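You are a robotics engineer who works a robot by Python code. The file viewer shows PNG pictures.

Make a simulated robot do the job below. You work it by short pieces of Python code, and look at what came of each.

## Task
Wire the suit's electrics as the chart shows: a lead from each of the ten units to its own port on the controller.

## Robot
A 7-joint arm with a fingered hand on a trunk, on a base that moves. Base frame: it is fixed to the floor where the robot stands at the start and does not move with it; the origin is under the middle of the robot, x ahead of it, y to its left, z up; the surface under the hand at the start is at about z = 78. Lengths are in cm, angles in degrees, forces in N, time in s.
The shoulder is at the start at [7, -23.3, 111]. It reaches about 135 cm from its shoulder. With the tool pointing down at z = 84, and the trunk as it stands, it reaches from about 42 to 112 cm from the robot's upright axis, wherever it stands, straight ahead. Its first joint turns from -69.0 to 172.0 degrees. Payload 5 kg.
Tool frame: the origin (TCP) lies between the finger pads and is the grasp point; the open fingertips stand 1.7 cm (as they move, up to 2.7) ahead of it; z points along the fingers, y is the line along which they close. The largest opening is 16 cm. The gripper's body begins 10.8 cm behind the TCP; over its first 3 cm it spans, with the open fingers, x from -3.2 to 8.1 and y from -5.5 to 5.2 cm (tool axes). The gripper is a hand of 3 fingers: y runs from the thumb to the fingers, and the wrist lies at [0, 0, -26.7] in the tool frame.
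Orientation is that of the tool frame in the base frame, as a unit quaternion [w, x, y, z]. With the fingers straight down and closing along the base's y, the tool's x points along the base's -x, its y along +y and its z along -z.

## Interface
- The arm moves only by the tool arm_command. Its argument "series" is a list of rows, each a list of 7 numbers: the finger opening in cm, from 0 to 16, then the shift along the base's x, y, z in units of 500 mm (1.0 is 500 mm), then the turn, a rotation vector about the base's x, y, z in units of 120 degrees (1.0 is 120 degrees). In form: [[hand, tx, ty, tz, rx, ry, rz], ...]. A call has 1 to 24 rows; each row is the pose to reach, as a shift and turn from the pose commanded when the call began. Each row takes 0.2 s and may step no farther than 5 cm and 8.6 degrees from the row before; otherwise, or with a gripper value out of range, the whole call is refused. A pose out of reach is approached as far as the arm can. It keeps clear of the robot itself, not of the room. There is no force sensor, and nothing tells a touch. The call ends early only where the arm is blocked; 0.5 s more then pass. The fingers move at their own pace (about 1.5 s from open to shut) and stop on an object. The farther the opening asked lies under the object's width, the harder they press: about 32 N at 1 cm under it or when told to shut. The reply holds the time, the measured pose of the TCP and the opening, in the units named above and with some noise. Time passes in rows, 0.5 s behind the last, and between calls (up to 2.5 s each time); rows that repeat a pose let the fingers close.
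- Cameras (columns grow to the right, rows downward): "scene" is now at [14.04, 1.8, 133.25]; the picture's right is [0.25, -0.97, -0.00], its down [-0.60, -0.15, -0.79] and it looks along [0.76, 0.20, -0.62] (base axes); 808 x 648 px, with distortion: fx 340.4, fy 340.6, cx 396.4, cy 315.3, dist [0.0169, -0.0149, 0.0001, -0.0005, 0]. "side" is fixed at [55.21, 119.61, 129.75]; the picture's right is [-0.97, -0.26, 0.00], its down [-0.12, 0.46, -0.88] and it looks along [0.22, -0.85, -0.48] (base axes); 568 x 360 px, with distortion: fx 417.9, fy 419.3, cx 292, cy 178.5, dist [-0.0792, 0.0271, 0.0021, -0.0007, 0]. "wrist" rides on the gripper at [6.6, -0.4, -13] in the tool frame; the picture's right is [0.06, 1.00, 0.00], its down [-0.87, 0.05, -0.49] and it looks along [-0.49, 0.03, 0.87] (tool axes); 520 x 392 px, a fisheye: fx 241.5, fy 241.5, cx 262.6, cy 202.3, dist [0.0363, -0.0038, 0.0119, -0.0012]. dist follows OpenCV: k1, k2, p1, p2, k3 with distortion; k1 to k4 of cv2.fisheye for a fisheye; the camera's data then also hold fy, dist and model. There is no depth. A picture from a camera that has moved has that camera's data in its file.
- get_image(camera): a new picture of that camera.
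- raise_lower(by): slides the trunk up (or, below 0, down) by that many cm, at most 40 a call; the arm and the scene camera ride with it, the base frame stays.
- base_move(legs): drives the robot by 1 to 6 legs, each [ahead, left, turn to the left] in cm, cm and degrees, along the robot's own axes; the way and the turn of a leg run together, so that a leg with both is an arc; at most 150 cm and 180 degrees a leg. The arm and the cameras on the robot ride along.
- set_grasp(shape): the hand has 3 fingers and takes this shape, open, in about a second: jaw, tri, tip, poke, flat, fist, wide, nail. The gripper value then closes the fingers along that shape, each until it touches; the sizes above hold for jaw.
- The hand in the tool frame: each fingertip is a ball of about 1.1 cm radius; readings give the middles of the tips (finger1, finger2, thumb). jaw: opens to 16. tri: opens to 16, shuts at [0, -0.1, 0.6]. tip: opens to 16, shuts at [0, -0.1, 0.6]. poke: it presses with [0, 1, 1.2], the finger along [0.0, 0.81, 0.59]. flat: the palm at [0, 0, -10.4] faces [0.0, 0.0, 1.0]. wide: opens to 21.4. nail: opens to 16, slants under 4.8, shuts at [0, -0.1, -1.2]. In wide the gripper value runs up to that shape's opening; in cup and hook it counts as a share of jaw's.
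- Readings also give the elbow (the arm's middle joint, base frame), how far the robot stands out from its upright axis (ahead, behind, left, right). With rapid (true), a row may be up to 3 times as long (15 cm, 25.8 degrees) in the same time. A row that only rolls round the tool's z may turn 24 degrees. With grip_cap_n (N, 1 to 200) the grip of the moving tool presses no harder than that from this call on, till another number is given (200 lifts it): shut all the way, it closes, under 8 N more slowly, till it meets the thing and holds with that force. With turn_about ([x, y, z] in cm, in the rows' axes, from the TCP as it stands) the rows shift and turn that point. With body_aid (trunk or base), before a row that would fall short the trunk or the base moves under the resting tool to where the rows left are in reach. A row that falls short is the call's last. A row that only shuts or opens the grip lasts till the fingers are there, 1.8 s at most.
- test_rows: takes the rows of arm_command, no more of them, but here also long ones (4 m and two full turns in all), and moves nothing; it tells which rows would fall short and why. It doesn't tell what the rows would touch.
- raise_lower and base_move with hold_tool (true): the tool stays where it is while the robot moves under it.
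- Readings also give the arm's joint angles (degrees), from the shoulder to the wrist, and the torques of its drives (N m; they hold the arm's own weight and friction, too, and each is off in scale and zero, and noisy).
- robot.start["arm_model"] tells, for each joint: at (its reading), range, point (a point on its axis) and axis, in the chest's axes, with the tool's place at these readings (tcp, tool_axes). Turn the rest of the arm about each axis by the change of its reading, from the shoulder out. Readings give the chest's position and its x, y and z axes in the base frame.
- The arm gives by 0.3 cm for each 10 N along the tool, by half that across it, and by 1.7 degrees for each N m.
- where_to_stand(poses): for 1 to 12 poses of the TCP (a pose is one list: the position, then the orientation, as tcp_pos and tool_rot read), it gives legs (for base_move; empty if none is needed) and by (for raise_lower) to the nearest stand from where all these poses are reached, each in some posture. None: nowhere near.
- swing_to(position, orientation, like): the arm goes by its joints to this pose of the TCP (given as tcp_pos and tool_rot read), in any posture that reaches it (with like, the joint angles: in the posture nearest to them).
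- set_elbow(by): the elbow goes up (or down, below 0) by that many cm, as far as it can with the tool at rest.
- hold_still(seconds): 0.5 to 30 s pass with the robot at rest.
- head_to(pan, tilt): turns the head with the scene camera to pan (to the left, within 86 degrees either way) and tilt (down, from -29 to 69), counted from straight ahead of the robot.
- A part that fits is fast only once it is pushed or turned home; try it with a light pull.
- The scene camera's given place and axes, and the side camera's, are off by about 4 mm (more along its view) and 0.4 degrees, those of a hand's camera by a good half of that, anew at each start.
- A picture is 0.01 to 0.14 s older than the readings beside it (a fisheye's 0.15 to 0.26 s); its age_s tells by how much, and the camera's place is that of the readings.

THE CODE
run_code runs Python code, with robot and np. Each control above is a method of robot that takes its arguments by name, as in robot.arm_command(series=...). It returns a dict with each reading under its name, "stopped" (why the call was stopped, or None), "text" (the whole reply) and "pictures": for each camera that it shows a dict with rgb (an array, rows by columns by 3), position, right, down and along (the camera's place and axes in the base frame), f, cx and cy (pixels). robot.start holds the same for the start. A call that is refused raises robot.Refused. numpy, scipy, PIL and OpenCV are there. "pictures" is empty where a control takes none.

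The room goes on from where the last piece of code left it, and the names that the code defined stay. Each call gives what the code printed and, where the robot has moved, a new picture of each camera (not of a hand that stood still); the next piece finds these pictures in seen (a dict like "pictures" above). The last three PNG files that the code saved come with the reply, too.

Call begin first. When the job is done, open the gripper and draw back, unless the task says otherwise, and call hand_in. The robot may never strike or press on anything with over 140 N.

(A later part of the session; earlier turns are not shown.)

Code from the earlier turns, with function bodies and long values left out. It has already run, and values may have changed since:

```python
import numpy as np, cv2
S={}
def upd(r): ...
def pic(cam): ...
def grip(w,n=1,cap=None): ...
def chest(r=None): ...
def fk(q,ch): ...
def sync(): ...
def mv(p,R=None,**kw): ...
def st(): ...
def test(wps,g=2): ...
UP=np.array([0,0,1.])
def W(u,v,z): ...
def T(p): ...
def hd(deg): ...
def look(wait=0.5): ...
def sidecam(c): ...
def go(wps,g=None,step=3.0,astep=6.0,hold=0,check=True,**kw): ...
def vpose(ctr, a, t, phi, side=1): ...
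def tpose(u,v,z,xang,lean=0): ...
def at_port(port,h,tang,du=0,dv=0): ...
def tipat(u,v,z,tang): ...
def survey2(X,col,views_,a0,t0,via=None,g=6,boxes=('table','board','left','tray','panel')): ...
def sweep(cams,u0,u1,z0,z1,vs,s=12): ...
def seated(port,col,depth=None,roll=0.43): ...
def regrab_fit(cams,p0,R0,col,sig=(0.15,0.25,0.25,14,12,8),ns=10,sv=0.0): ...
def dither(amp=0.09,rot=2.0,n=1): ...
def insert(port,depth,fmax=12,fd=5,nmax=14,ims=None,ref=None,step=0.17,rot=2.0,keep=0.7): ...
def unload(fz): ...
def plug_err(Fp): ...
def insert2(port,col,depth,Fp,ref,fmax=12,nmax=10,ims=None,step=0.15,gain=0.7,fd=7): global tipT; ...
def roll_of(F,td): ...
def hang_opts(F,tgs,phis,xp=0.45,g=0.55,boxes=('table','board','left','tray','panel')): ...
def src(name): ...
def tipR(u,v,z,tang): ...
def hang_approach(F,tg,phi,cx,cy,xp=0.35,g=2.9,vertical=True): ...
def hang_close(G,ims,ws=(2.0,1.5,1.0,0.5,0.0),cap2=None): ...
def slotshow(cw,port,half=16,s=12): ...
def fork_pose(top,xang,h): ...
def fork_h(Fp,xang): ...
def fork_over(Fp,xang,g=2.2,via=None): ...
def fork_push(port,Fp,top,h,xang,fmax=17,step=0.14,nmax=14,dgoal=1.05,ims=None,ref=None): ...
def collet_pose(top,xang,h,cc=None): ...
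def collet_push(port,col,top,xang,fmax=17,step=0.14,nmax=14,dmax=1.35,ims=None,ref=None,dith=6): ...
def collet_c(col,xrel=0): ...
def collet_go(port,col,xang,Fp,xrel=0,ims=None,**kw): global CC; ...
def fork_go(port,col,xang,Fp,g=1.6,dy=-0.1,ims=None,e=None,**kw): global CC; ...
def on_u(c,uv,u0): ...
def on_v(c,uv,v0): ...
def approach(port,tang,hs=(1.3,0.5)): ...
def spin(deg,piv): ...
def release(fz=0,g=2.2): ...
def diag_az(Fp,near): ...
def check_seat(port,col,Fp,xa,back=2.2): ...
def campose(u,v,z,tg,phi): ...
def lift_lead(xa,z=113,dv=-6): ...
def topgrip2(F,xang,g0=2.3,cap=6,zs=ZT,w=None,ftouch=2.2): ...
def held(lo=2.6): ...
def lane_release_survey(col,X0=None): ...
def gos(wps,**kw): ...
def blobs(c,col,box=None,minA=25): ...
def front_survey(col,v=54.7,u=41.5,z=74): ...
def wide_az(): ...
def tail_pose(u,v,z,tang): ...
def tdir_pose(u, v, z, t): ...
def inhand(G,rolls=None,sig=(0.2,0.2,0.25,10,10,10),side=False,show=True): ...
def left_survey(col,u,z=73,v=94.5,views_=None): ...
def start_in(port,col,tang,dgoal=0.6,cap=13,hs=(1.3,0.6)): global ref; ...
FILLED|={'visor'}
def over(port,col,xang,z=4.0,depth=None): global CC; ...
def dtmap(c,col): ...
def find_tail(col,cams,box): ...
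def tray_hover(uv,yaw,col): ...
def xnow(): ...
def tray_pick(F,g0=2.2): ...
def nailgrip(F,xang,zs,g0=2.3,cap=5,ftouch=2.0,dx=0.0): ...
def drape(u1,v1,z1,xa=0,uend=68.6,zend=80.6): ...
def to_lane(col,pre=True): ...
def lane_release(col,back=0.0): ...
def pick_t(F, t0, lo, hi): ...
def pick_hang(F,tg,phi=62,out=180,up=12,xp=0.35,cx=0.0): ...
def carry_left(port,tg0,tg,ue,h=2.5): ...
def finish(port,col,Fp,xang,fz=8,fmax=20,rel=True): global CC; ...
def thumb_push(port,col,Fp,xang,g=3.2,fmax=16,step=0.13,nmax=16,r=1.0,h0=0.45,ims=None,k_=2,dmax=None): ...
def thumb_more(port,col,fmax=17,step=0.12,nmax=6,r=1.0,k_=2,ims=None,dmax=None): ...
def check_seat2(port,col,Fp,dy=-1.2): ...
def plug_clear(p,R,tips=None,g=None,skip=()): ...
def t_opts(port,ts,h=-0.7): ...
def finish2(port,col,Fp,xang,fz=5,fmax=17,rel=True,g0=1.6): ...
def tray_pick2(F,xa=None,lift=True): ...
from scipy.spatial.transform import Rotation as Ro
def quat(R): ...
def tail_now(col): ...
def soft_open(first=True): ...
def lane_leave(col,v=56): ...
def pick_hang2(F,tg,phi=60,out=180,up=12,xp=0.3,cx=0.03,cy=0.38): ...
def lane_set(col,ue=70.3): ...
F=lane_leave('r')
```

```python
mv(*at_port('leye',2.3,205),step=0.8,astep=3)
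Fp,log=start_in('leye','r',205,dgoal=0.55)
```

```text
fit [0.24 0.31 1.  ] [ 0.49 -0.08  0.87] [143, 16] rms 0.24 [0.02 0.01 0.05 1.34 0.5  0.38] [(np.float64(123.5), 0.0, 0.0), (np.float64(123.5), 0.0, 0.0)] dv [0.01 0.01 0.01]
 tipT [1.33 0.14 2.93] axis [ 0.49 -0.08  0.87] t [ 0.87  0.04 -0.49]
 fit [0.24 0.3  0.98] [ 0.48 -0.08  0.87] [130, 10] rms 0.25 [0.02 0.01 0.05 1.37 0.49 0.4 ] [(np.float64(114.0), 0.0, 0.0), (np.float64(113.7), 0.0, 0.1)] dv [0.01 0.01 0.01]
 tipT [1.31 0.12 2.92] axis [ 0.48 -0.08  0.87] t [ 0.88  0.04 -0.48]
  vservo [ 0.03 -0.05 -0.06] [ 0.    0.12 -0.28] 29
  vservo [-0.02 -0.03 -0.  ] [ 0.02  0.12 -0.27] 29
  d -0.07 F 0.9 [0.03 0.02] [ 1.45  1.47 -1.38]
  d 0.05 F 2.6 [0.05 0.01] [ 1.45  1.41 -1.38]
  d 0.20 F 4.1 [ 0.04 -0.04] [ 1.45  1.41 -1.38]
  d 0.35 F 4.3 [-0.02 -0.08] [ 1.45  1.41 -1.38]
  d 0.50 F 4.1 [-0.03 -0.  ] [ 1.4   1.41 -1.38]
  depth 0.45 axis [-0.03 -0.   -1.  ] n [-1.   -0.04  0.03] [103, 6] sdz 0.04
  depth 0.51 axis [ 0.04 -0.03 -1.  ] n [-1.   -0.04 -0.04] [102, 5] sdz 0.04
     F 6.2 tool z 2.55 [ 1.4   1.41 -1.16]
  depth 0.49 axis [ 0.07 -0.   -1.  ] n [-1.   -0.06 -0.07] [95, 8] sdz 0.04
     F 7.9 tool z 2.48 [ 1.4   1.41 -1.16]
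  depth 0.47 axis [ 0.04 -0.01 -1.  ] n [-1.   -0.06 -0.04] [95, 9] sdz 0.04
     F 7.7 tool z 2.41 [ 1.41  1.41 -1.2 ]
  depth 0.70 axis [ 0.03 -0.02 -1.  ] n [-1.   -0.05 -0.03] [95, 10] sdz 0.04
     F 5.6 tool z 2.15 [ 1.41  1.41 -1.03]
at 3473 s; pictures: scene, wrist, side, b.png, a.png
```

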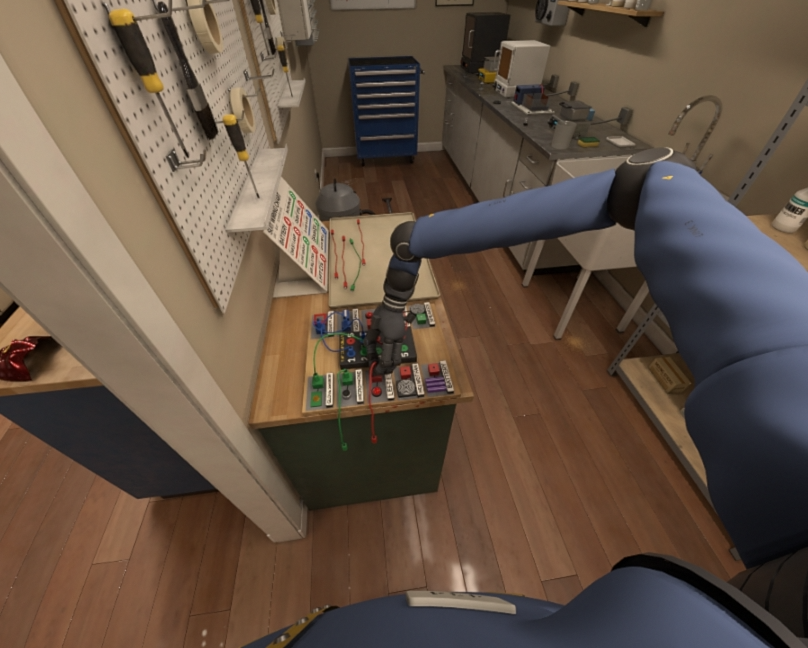

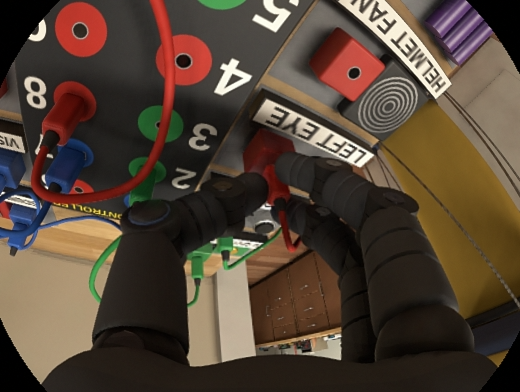

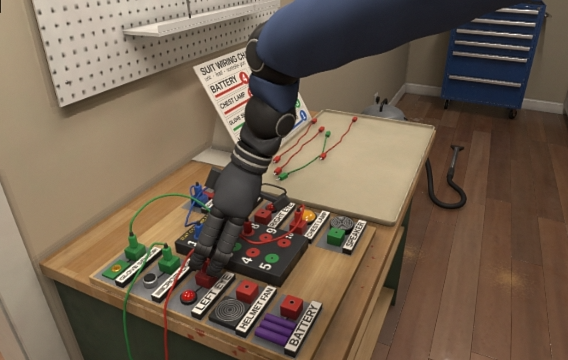

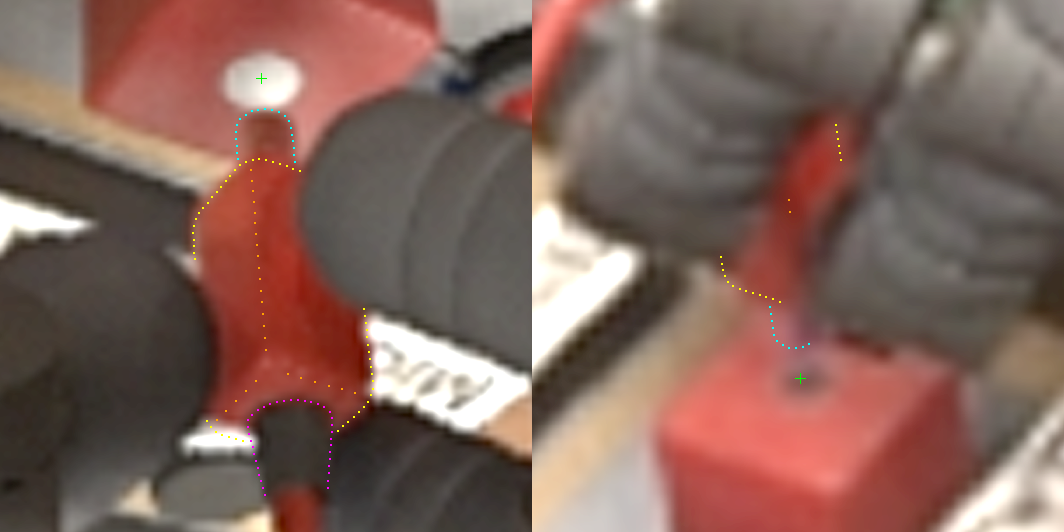

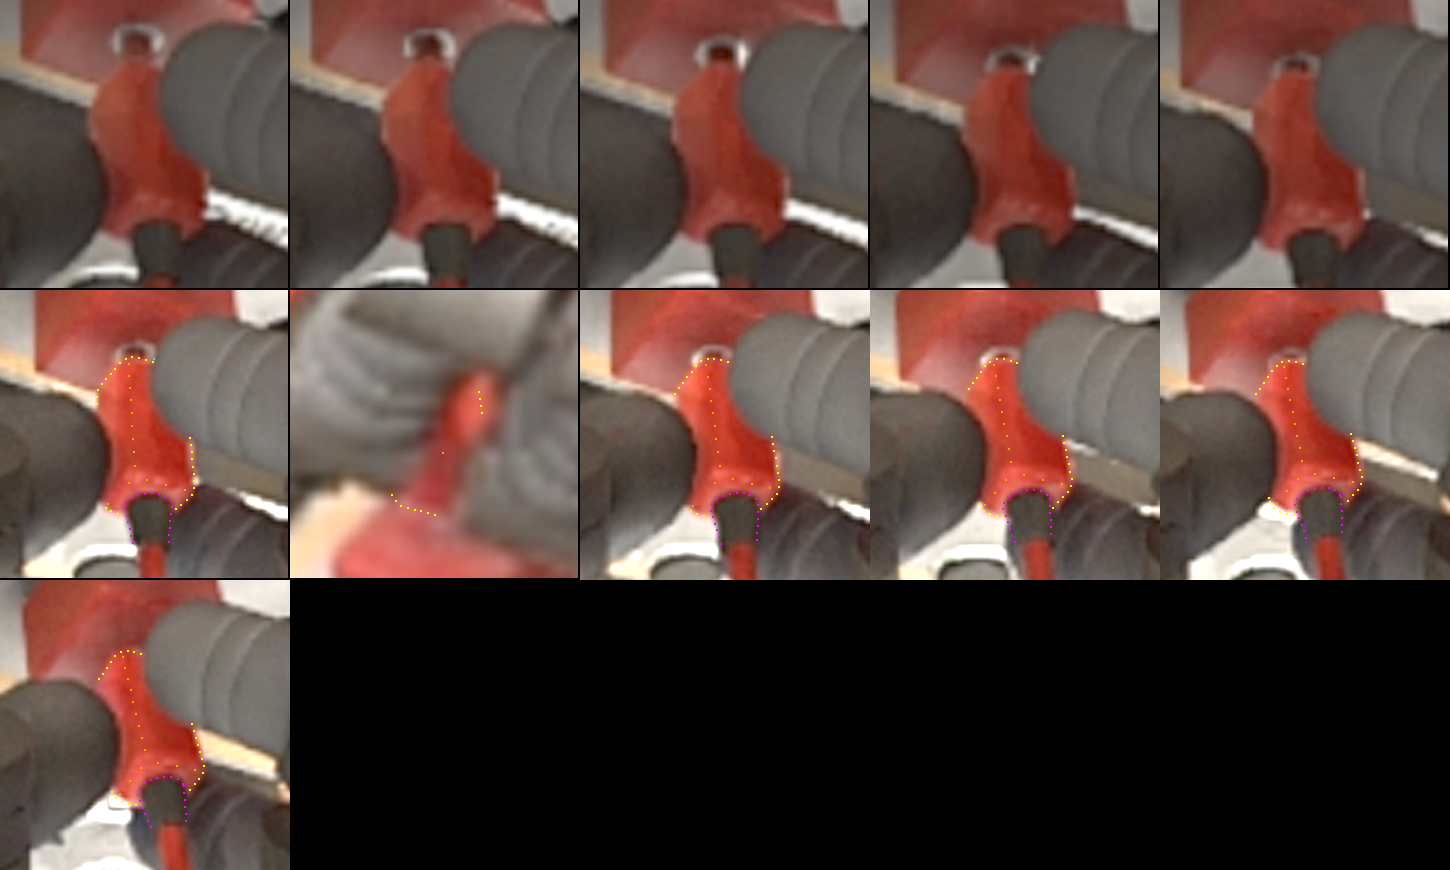

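```python
Fp,log=finish2('leye','r',Fp,205,fz=5,g0=2.0)
```

```text
depth 0.60 axis [-0.03 -0.06 -1.  ] n [-0.99 -0.13  0.04] [111, 32] sdz 0.06
  depth 0.64 axis [-0.05 -0.06 -1.  ] n [-0.93  0.36  0.02] [76, 29] sdz 0.08
  depth 0.60 axis [-0.03 -0.06 -1.  ] n [-0.98 -0.19  0.05] [112, 32] sdz 0.06
  d 0.37 F 3.1 [0.1  0.39] [-0.02 -2.63  0.51]
  d 0.61 F 1.0 [ 0.14 -0.01] [-0.03 -2.9   0.49]
  d 0.75 F 3.5 [0.06 0.16] [-0.03 -2.8   0.56]
  d 0.71 F 2.2 [-0.08  0.1 ] [ 0.08 -2.81  0.48]
  d 0.67 F 4.1 [-0.05  0.12] [-0.02 -2.71  0.42]
  d 0.70 F 7.6 [ 0.04 -0.01] [-0.02 -2.71  0.42]
  d 0.70 F 9.2 [ 0.04 -0.01] [-0.02 -2.71  0.42]
  d 0.75 F 12.0 [ 0.01 -0.07] [-0.03 -2.76  0.38]
  d 0.82 F 17.9 [ 0.02 -0.  ] [-0.05 -2.64  0.5 ]
  depth 0.93 axis [-0.02 -0.03 -1.  ] n [-0.98 -0.22  0.03] [105, 0] sdz 0.09
  depth 0.92 axis [-0.02 -0.03 -1.  ] n [-0.98 -0.18  0.03] [98, 0] sdz 0.09
  depth 0.92 axis [-0.02 -0.03 -1.  ] n [-0.28  0.96 -0.02] [110, 0] sdz 0.09
[66, 55, 63]
at 3506 s; pictures: scene, wrist, side, a.png, b.png
```

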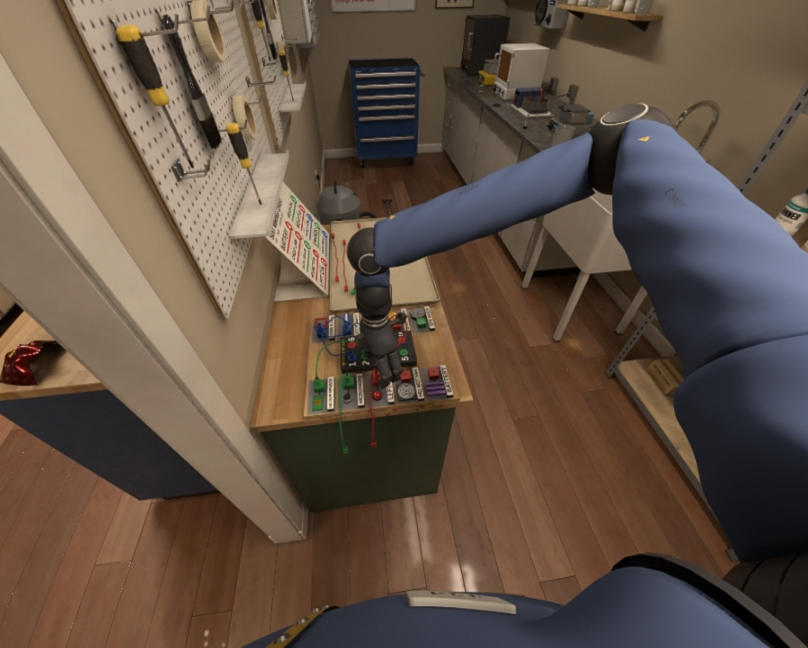

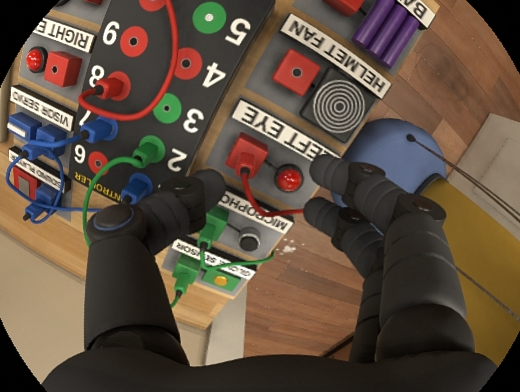

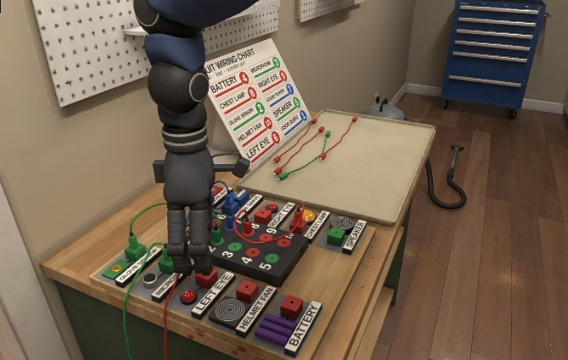

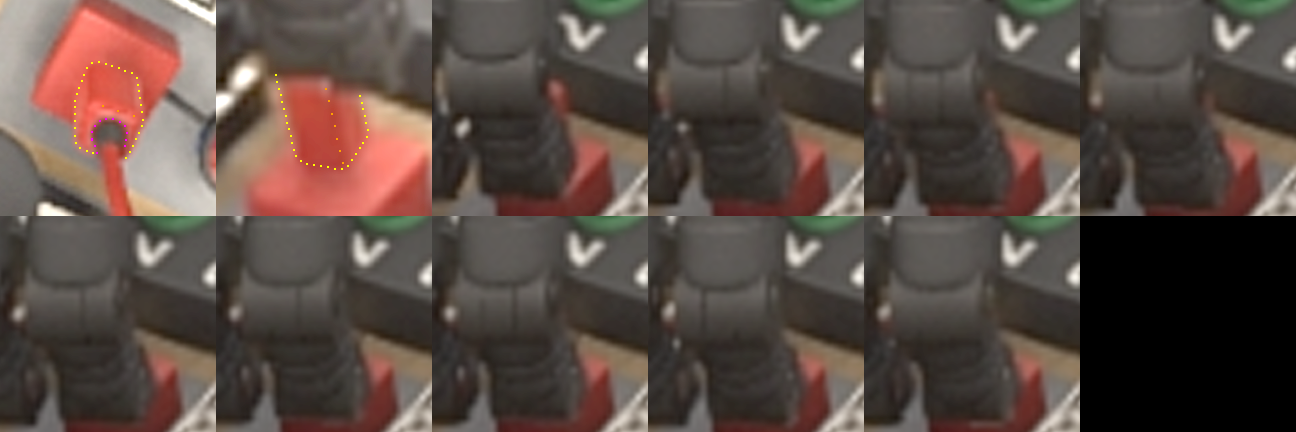

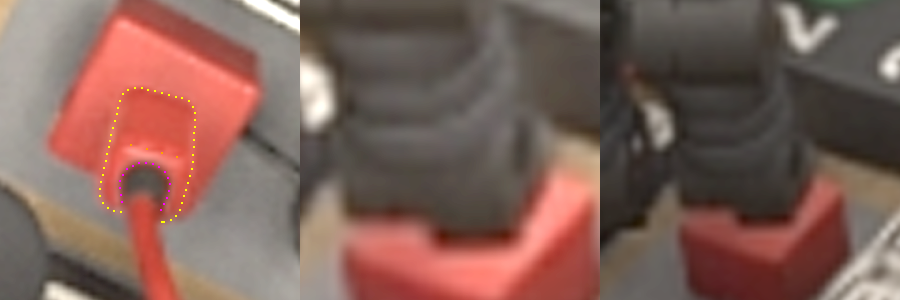

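```python
FILLED.add('leye')
code='''
def left_survey2(col,u0,u1,VW=None,zr=(56,72)):
    gos([(S['cp']+UP*10,S['cR']),tpose(min(u0,72),96,100,140)],g=6,step=2.5)
    cs_=pic('scene'); cd=sidecam(pic('side')); XL,s,sd=find_tail(col,[cs_,cd],[(u0,u1),(93,96),zr]); print(' tail',XL,s,sd)
    gos([tpose(XL[0]-5,103,92,115)],g=6,step=2.5)
    mv(*vpose(W(XL[0]-1.5,101.5,XL[2]+2),-UP,hd(105),52),g=6); cw=look(1.0)
    px,r_=blobs(cw,col,(225,110,315,235)); X=on_v(cw,px,94.2); print(px,r_,T(X)); assert r_>1
    VW=VW or [(125,52,(-3.5,6,2.5)),(100,52,(-1,6.5,3)),(75,55,(2,6.5,3))]
    return survey2(X,col,VW,-UP,hd(90),g=6,boxes=('table','board','left','panel','jamb'))
'''
open('lib20.py','a').write(code); exec(code)
F=left_survey2('r',67,76)
print(pick_t(F,105,70,140)); hang_opts(F,(70,85,100,115,130),(54,60),boxes=('table','board','left','jamb','panel'))
```

```text
tail [71.83 95.75 67.62] 0.2673228848446101 0.6081049799719344
(270.0, 169.0) 7.639999866485596 [72.75 94.2  63.67]
 plug [72.53 94.61 63.97] a [-0.  0. -1.] w [-0.91  0.4   0.  ] [137, 136, 128] rms 0.22 sd [0.04 0.07 0.05 1.46 0.52 0.43] [313, 313, 312, 307, 297]
(111.12388613174993, np.float64(111.12388613174993))
70 roll 4 [(54, 2.29, -0.02, 0.1), (60, 2.22, 0.0, 0.13)]
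85 roll 19 [(54, 2.75, -0.04, 0.2), (60, 2.62, 0.02, 0.24)]
100 roll 34 [(54, 3.16, 0.02, 0.35), (60, 3.04, 0.04, 0.4)]
115 roll 49 [(54, 2.98, -0.02, 0.39), (60, 2.97, -0.02, 0.43)]
130 roll 64 [(54, 2.45, 0.0, 0.28), (60, 2.17, -0.06, 0.33)]
at 3521 s; pictures: scene, wrist, side, a.png
```

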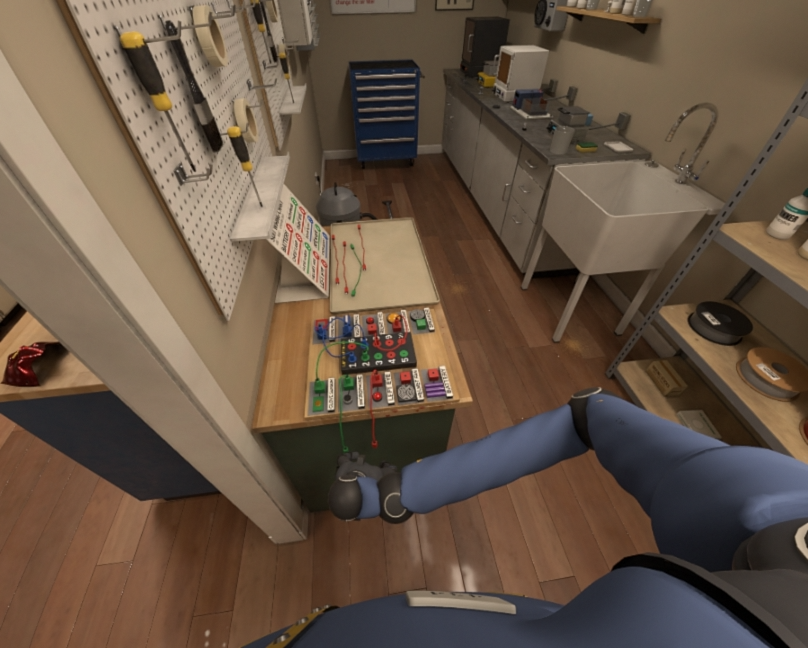

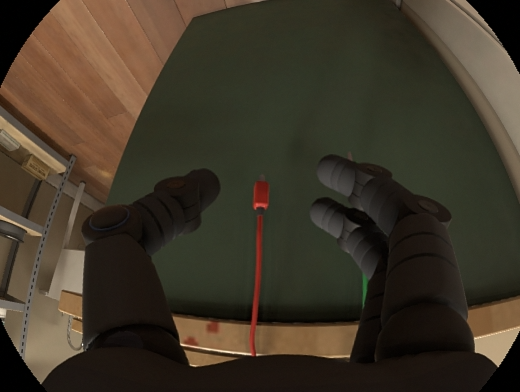

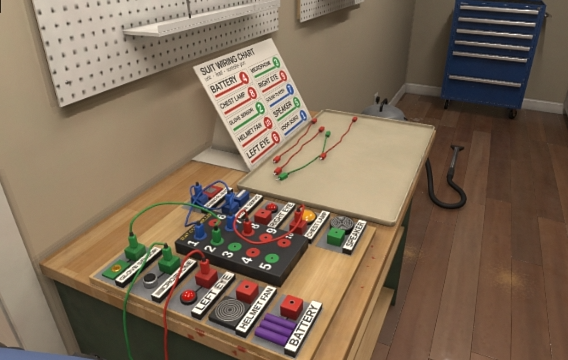

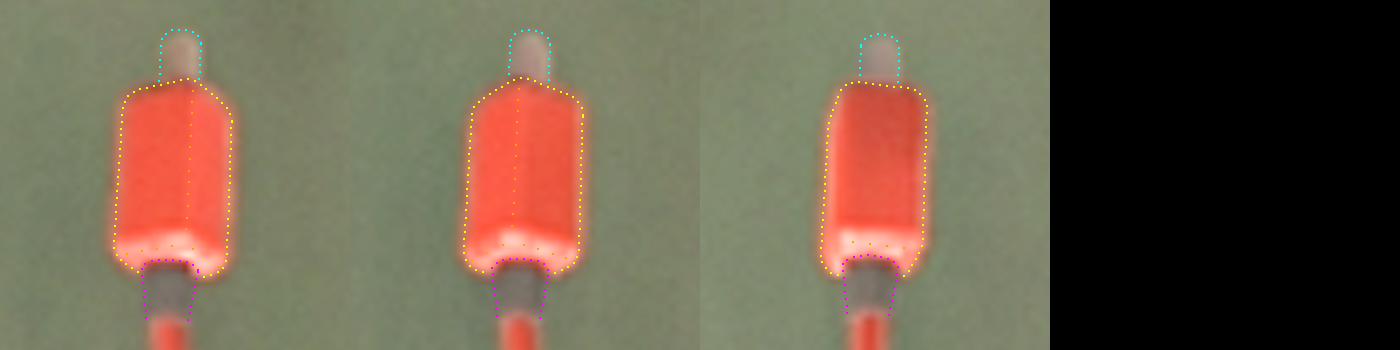

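```python
code='''
def pick_edge(F,tg,phi=60,out=90,xp=0.3,cx=0.02,cy=0.40,path=((3,1.5),(6,6),(7,13),(6,21))):
    G,ims=hang_approach(F,tg,phi,cx,cy,xp=xp,g=2.8,vertical=False)
    G=hang_close(G,ims,ws=(1.7,1.2,0.7,0.0),cap2=7); assert held(2.0)
    p0=S['cp'].copy(); go([(p0+hd(out)*a+UP*b,None) for a,b in path],step=1.4)
    G=inhand(G); grip(0,2,cap=8); return G
'''
open('lib20.py','a').write(code); exec(code)
G=pick_edge(F,111); st(); print(S['r']['elbow'],S['r']['chest position'])
```

```text
refit [72.51 94.59 64.03] [ 0.01 -0.01 -1.  ] [-0.91  0.42 -0.01] [185, 135, 138, 129] 0.21
 in hand [0.11 0.33 0.72] a [0.47 0.   0.88] w [ 0.84 -0.3  -0.45] [146] rms 0.26 [(np.float64(103.8), 0.0, 0.0), (np.float64(87.7), 0.09, 8.3), (np.float64(87.2), 0.09, 8.5)]
 want [0.17 0.4  0.8 ]
1.7 [ 1.87  1.92 -2.02]
1.2 [ 1.63  1.78 -1.75]
0.7 [ 1.35  1.42 -1.38]
0.0 [ 1.3   1.42 -1.38]
[ 1.23  1.42 -1.22]
 in hand [0.07 0.49 0.77] a [ 0.32 -0.02  0.95] w [ 0.71 -0.66 -0.25] [111] rms 0.23 [(np.float64(76.0), 0.0, 0.0), (np.float64(75.9), 0.0, 0.0), (np.float64(75.9), 0.01, 0.1), (np.float64(75.9), 0.0, 0.1), (np.float64(75.9), 0.0, 0.0)]
 in hand [0.03 0.55 0.89] a [ 0.33 -0.01  0.94] w [ 0.69 -0.68 -0.25] [121] [91, 87, 85, 70] [ 1.23  1.42 -1.22]
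 tipT [0.77 0.54 2.99] axis [ 0.33 -0.01  0.94] t [ 0.94  0.   -0.33]
t 3544.2 p [87.47 87.41 85.72] err [-0.05  0.01 -0.05] [ 0.32 -0.01  0.07] q [-11.9   3.5 -20.7 134.6 -28.3 -91.9 -62.3] g 0.5
[72.2, 143.99, 84.73] [96.73, 138.54, 140.63]
at 3544 s; pictures: scene, wrist, side, a.png
```

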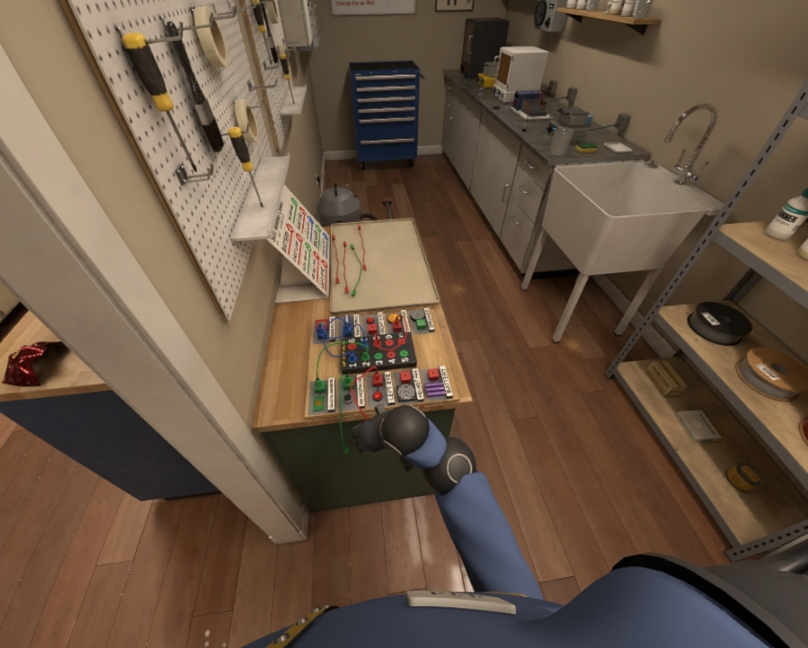

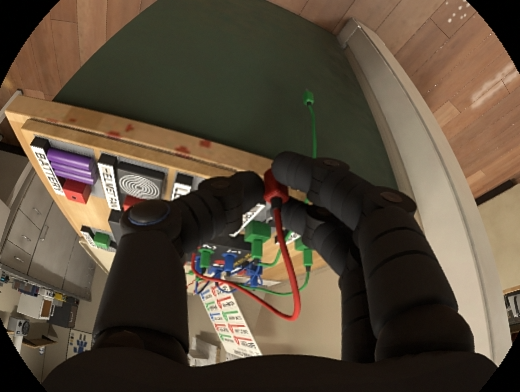

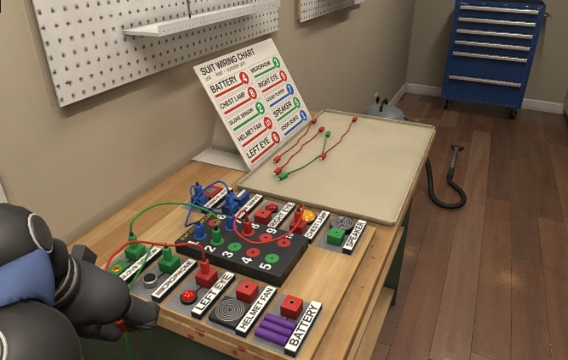

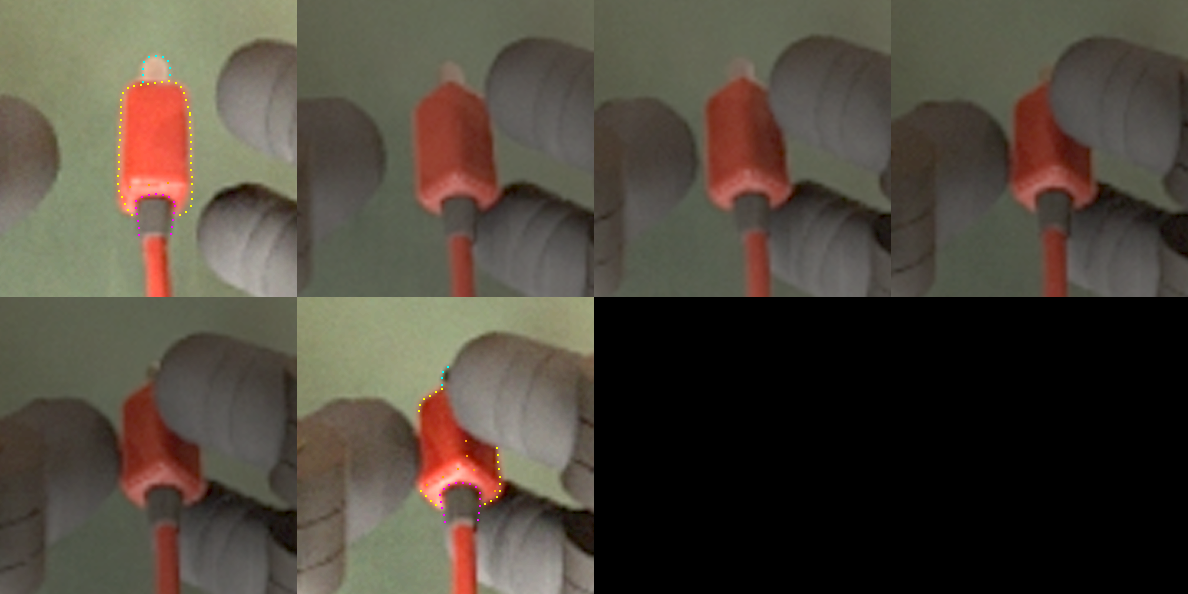

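```python
go([(S['cp']+UP*8-hd(90)*4,None)],step=1.4)
upd(robot.set_elbow(by=50)); sync(); st(); print(T(np.array(S['r']['elbow'])),S['r']['chest position'],held(1.6))
upd(robot.raise_lower(by=-6,hold_tool=True)); sync(); st(); print(T(np.array(S['r']['elbow'])),S['r']['chest position'],held(1.6))
```

```text
Traceback (most recent call last):
  File "code327", line 2, in <module>
    upd(robot.set_elbow(by=50)); sync(); st(); print(T(np.array(S['r']['elbow'])),S['r']['chest position'],held(1.6))
        ~~~~~~~~~~~~~~~^^^^^^^
Refused: 50 is not a number from -40 to 40
at 3546 s; pictures: scene, wrist, side
```

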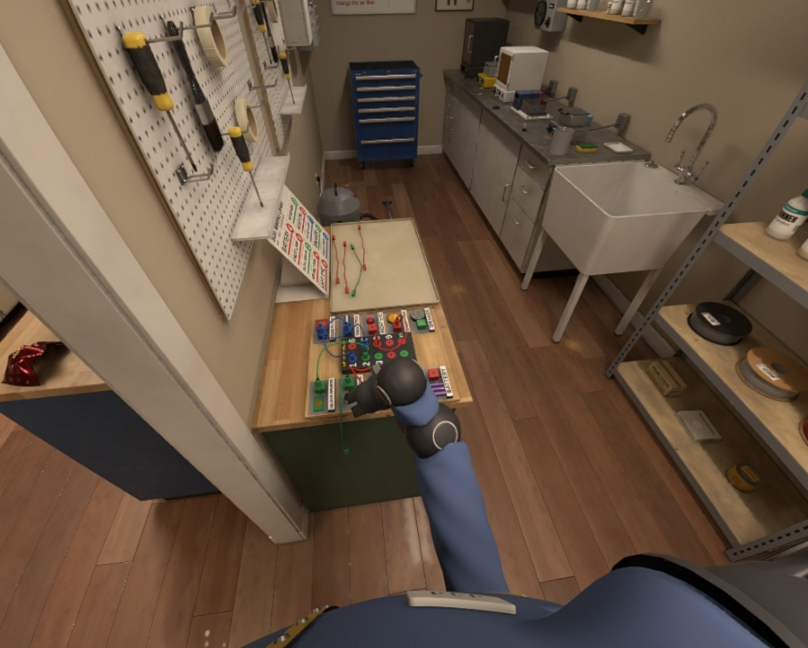

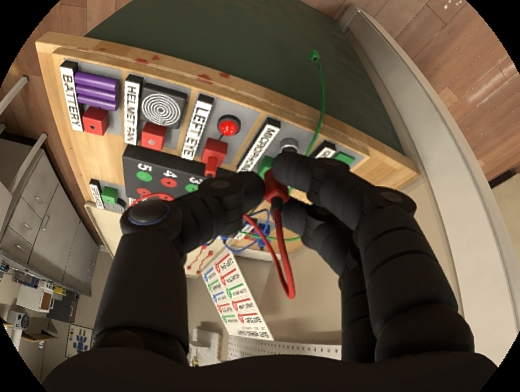

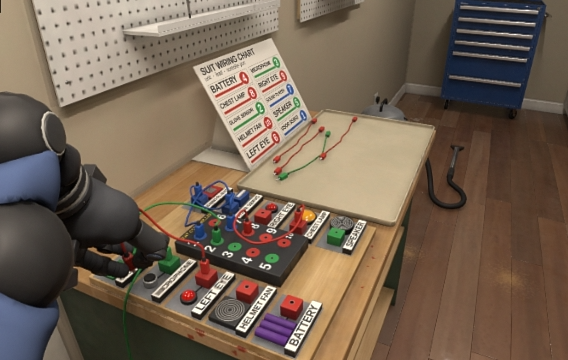

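```python
for by in (30,30):
    r=upd(robot.set_elbow(by=by)); sync(); st(); print(r['stopped'],T(np.array(S['r']['elbow'])),S['r']['chest position'],held(1.6))
upd(robot.raise_lower(by=-6,hold_tool=True)); sync(); st(); print(T(np.array(S['r']['elbow'])),S['r']['chest position'],held(1.6))
```

```text
t 3550.3 p [87.04 83.46 93.64] err [0. 0. 0.] [0. 0. 0.] q [  49.6   31.3  -96.3  136.2   82.  -105.9  -91.4] g 0.7
None [ 23.56 107.95 107.85] [96.53, 138.21, 140.45] True
t 3550.8 p [87.05 83.45 93.69] err [0. 0. 0.] [0. 0. 0.] q [  49.6   31.2  -96.1  136.1   81.9 -106.2  -91.4] g 0.69
None [ 23.5 107.7 108. ] [96.51, 138.24, 140.47] True
t 3552.3 p [87.03 83.44 93.9 ] err [0. 0. 0.] [0. 0. 0.] q [  55.7   31.3  -95.6  140.    77.4 -112.9  -85.2] g 0.59
[ 23.42 105.07 106.09] [96.54, 138.28, 134.63] True
at 3552 s; pictures: scene, wrist, side
```

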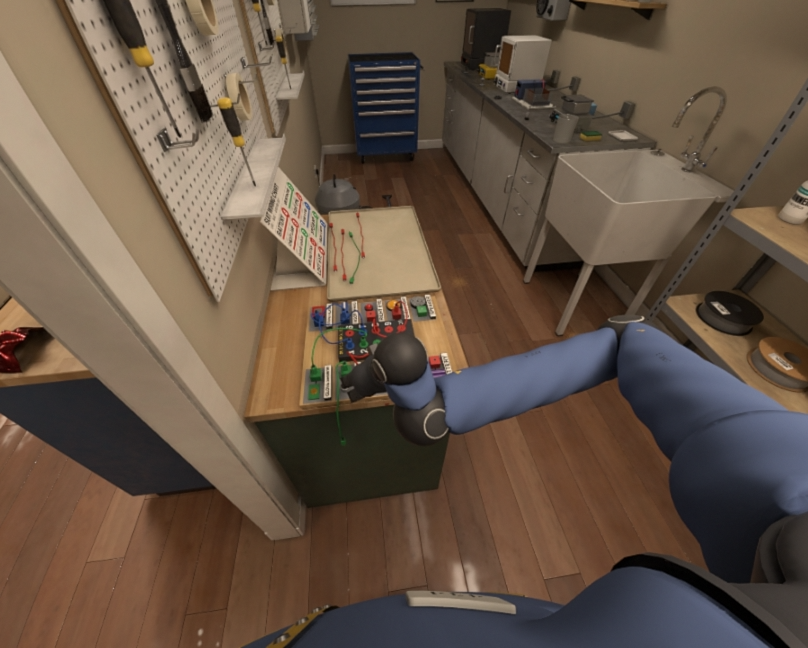

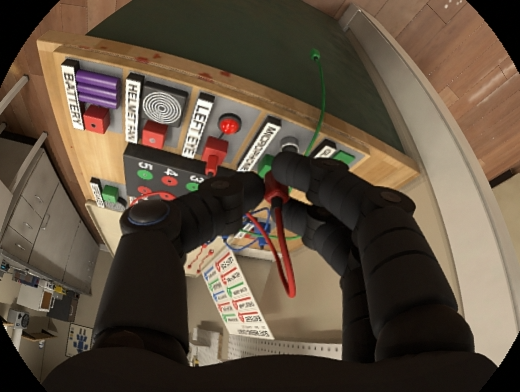

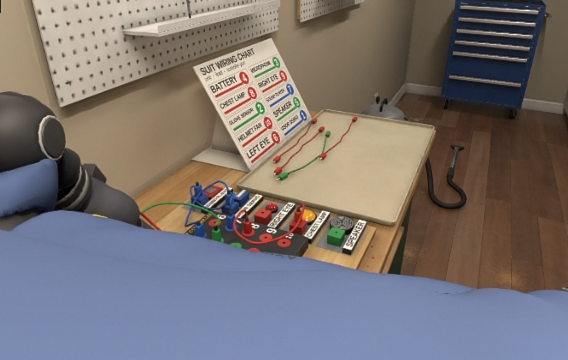

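```python
am=robot.start['arm_model']; print(am if not isinstance(am,dict) else {k:v for k,v in am.items()})
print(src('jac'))
for t in (150,180,200):
    print(t,test([tipat(75,88,98,125),tipat(77,78,99,(t+125)/2),at_port('p6',8,t),at_port('p6',-0.5,t)])[:200])
t_opts('p6',(140,160,170,180,190,200,220,240),h=-0.55)
```

```text
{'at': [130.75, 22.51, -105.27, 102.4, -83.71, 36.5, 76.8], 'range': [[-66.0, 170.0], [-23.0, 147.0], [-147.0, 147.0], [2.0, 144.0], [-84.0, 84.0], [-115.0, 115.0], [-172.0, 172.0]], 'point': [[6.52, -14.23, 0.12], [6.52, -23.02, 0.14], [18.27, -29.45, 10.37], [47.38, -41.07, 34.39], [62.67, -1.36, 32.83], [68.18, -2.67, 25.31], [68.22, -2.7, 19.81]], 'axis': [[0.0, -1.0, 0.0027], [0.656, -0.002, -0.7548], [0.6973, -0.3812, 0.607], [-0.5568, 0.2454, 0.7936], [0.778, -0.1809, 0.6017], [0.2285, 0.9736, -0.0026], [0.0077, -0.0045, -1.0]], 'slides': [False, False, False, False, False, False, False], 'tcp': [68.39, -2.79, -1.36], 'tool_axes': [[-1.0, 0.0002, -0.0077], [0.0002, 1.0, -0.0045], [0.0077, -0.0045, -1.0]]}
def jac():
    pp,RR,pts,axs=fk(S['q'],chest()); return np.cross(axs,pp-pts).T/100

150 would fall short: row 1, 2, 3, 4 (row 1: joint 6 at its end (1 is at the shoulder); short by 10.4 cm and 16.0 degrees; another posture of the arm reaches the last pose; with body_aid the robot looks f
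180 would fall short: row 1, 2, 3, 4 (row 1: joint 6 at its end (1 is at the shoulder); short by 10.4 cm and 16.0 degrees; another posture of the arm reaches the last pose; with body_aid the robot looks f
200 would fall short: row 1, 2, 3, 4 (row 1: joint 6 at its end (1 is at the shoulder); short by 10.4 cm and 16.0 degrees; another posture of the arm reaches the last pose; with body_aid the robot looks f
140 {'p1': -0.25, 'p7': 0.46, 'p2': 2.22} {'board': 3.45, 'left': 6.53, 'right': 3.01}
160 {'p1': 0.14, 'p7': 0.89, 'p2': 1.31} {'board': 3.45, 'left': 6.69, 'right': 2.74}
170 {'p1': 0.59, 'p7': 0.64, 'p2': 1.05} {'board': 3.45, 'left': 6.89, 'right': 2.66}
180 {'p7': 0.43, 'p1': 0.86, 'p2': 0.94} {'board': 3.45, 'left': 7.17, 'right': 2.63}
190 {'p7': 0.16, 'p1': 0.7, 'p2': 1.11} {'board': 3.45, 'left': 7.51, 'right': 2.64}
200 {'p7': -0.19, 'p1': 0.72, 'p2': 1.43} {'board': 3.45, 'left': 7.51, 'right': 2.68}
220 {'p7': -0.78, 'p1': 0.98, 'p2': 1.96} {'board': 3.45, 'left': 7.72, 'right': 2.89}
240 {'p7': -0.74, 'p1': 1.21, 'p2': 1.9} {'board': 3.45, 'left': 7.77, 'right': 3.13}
at 3552 s; pictures: scene, wrist, side
```

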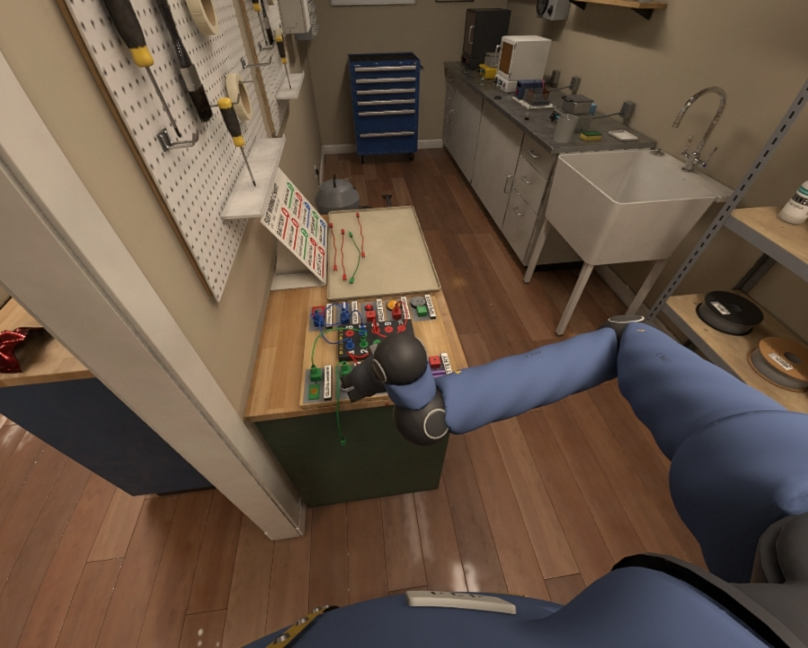

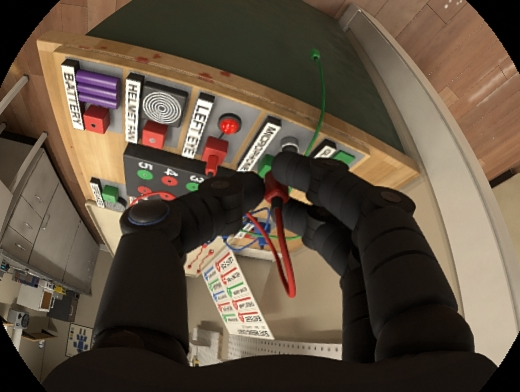

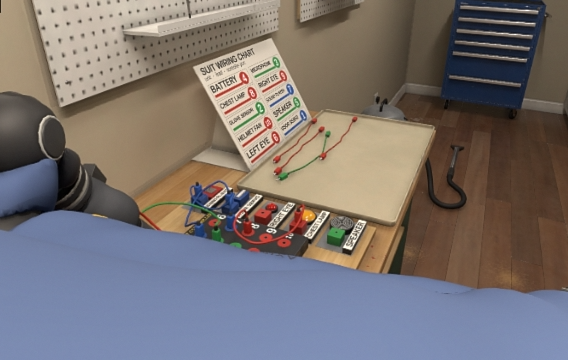

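```python
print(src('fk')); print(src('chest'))
from scipy.optimize import least_squares
LO,HI=np.array(am['range']).T; CH=chest()
def ferr(q,p,R):
    pp,RR,_,_=fk(q,CH); return np.r_[pp-p,np.degrees(Ro.from_matrix(RR@R.T).as_rotvec())]
def ik(p,R,q0,m=4):
    r=least_squares(lambda q:np.r_[ferr(q,p,R)*[1,1,1,.3,.3,.3],0.003*(q-q0)],np.clip(q0,LO+m+.1,HI-m-.1),bounds=(LO+m,HI-m)); return r.x,np.abs(ferr(r.x,p,R)).max()
q0=np.array(S['q'],float); print(q0,ferr(q0,S['cp'],S['cR']))
pB,RB=tipat(74,91,96,140); qB,e=ik(pB,RB,np.array([100,30,-105,125,-45,-10,30.])); print(qB.round(1),e)
pA,RA=S['cp'].copy(),S['cR'].copy(); N=12
from scipy.spatial.transform import Slerp
sl=Slerp([0,1],Ro.from_matrix([RA,RB]))
def res(x,wo=0.12):
    Q=np.vstack([q0,x.reshape(N-1,7),qB]); out=[]
    for i in range(1,N): out.append(ferr(Q[i],pA+(pB-pA)*i/N,sl(i/N).as_matrix())*[.5,.5,.5,wo,wo,wo])
    out.append((np.diff(Q,axis=0)*0.08).ravel()); return np.concatenate(out)
best=None
for init in ([q0,qB],[q0,np.array([-11.9,3.5,-20.7,134.6,-28.3,-91.9,-62.3]),qB]):
    Q=np.array([np.interp(np.linspace(0,1,N+1),np.linspace(0,1,len(init)),np.array(init)[:,j]) for j in range(7)]).T
    r=least_squares(res,np.clip(Q[1:-1],LO+3.1,HI-3.1).ravel(),bounds=(np.tile(LO+3,N-1),np.tile(HI-3,N-1)),max_nfev=60); print('cost',r.cost)
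    if best is None or r.cost<best.cost: best=r
Q=np.vstack([q0,best.x.reshape(N-1,7),qB])
for i,q in enumerate(Q):
    pp,RR,pts,axs=fk(q,CH); print(q.round(0),T(pp).round(1),ferr(q,pA+(pB-pA)*i/N,sl(i/N).as_matrix())[3:].round(0),T(pts[3]).round(0))
```

```text
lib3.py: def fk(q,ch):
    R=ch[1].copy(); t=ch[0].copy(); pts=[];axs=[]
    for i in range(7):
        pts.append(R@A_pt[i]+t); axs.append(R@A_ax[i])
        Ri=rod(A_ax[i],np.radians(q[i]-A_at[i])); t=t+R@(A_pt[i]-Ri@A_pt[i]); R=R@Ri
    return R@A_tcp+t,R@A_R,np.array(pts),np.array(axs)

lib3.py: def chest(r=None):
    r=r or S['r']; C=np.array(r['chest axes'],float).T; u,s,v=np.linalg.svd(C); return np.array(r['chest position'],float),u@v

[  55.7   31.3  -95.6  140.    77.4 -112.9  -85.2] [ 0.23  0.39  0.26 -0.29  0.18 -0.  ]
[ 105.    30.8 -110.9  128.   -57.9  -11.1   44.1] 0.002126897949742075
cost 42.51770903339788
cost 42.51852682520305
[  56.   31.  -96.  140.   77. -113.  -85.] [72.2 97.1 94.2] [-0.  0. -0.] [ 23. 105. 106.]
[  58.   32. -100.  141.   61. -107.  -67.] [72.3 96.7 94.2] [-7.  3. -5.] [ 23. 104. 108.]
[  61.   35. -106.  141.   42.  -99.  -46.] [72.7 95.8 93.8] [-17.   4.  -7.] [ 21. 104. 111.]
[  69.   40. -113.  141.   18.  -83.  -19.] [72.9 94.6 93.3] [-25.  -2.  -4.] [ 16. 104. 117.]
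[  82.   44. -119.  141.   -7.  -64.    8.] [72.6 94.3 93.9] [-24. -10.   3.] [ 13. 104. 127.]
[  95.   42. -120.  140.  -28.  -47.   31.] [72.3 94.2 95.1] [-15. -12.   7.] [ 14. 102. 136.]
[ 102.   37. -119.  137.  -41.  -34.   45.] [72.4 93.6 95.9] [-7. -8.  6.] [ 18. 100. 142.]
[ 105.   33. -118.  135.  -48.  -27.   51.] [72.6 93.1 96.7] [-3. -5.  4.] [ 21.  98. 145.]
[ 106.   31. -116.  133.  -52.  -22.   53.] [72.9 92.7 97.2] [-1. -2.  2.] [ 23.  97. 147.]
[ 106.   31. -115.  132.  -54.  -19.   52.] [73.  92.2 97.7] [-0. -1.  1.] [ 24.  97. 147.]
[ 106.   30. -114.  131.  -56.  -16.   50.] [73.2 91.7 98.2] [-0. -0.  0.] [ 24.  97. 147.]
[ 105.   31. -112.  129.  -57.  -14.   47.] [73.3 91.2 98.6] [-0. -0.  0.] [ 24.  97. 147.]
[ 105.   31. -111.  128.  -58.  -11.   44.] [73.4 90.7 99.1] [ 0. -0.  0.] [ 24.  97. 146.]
at 3552 s; pictures: none, as the robot has not moved
```

```python
def hop(q):
    pp,RR,_,_=fk(q,CH)
    r=upd(robot.swing_to(position=[float(x) for x in pp],orientation=[float(x) for x in quat(RR)],like=[float(x) for x in q])); sync(); print(r['stopped'],np.round(S['q']),T(S['p']).round(1),S['r']['chest position'][2],held(1.6)); return np.abs(np.array(S['q'])-q).max()
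for i in (1,2,3,4,5,6,8,12):
    e=hop(Q[i])
    if e>15 or not held(1.6): break
S['off']=np.zeros(3)
```

```text
None [  58.   32. -100.  141.   60. -108.  -66.] [72.3 96.6 94.4] 134.58 True
None [  62.   34. -106.  142.   41. -100.  -44.] [72.8 95.7 93.8] 134.4 True
None [  71.   39. -114.  142.   20.  -85.  -20.] [72.9 94.7 93.4] 134.26 True
Traceback (most recent call last):
  File "code331", line 5, in <module>
    e=hop(Q[i])
  File "code331", line 3, in hop
    r=upd(robot.swing_to(position=[float(x) for x in pp],orientation=[float(x) for x in quat(RR)],like=[float(x) for x in q])); sync(); print(r['stopped'],np.round(S['q']),T(S['p']).round(1),S['r']['chest position'][2],held(1.6)); return np.abs(np.array(S['q'])-q).max()
          ~~~~~~~~~~~~~~^^^^^^^^^^^^^^^^^^^^^^^^^^^^^^^^^^^^^^^^^^^^^^^^^^^^^^^^^^^^^^^^^^^^^^^^^^^^^^^^^^^^^^^^^^^^^^^^^^^^^
Refused: it found no way there; nothing moved
at 3556 s; pictures: scene, wrist, side
```

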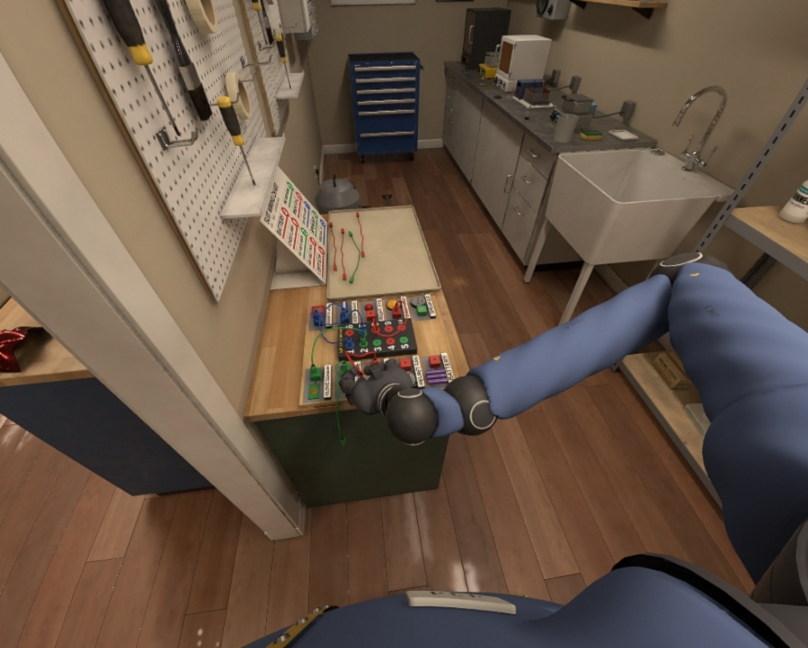

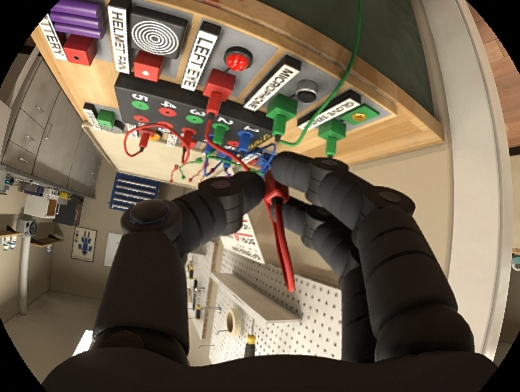

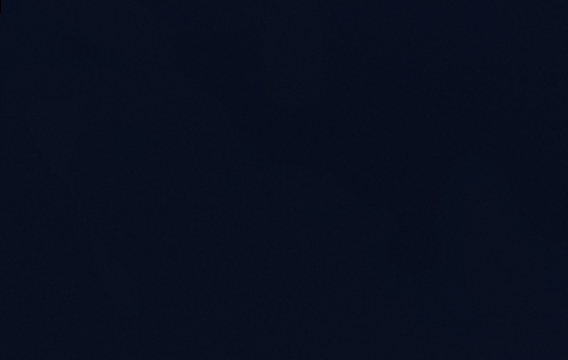

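```python
r=upd(robot.set_elbow(by=25)); sync(); st(); print(r['stopped'],T(np.array(S['r']['elbow'])),held(1.6)); S['off']=np.zeros(3)
print(test([tipat(74,91,96,140)])[:200])
print(test([tipat(74,91,96,140),tipat(77,80,99,165),at_port('p6',8,178),at_port('p6',-0.5,178)])[:200])
```

```text
t 3558.5 p [87.49 81.3  93.38] err [0. 0. 0.] [0. 0. 0.] q [  92.9   21.4 -146.8  141.6   56.5  -85.   -23.1] g 0.49
None [ 31.    92.92 133.83] True
would fall short: row 1 (row 1: the arm can't take that pose from this posture; short by 6.8 cm and 41.0 degrees; another posture of the arm reaches the last pose; with body_aid the robot looks for a 
would fall short: row 1, 2, 3, 4 (row 1: the arm can't take that pose from this posture; short by 6.8 cm and 41.0 degrees; another posture of the arm reaches the last pose; with body_aid the robot loo
at 3559 s; pictures: scene, wrist, side
```

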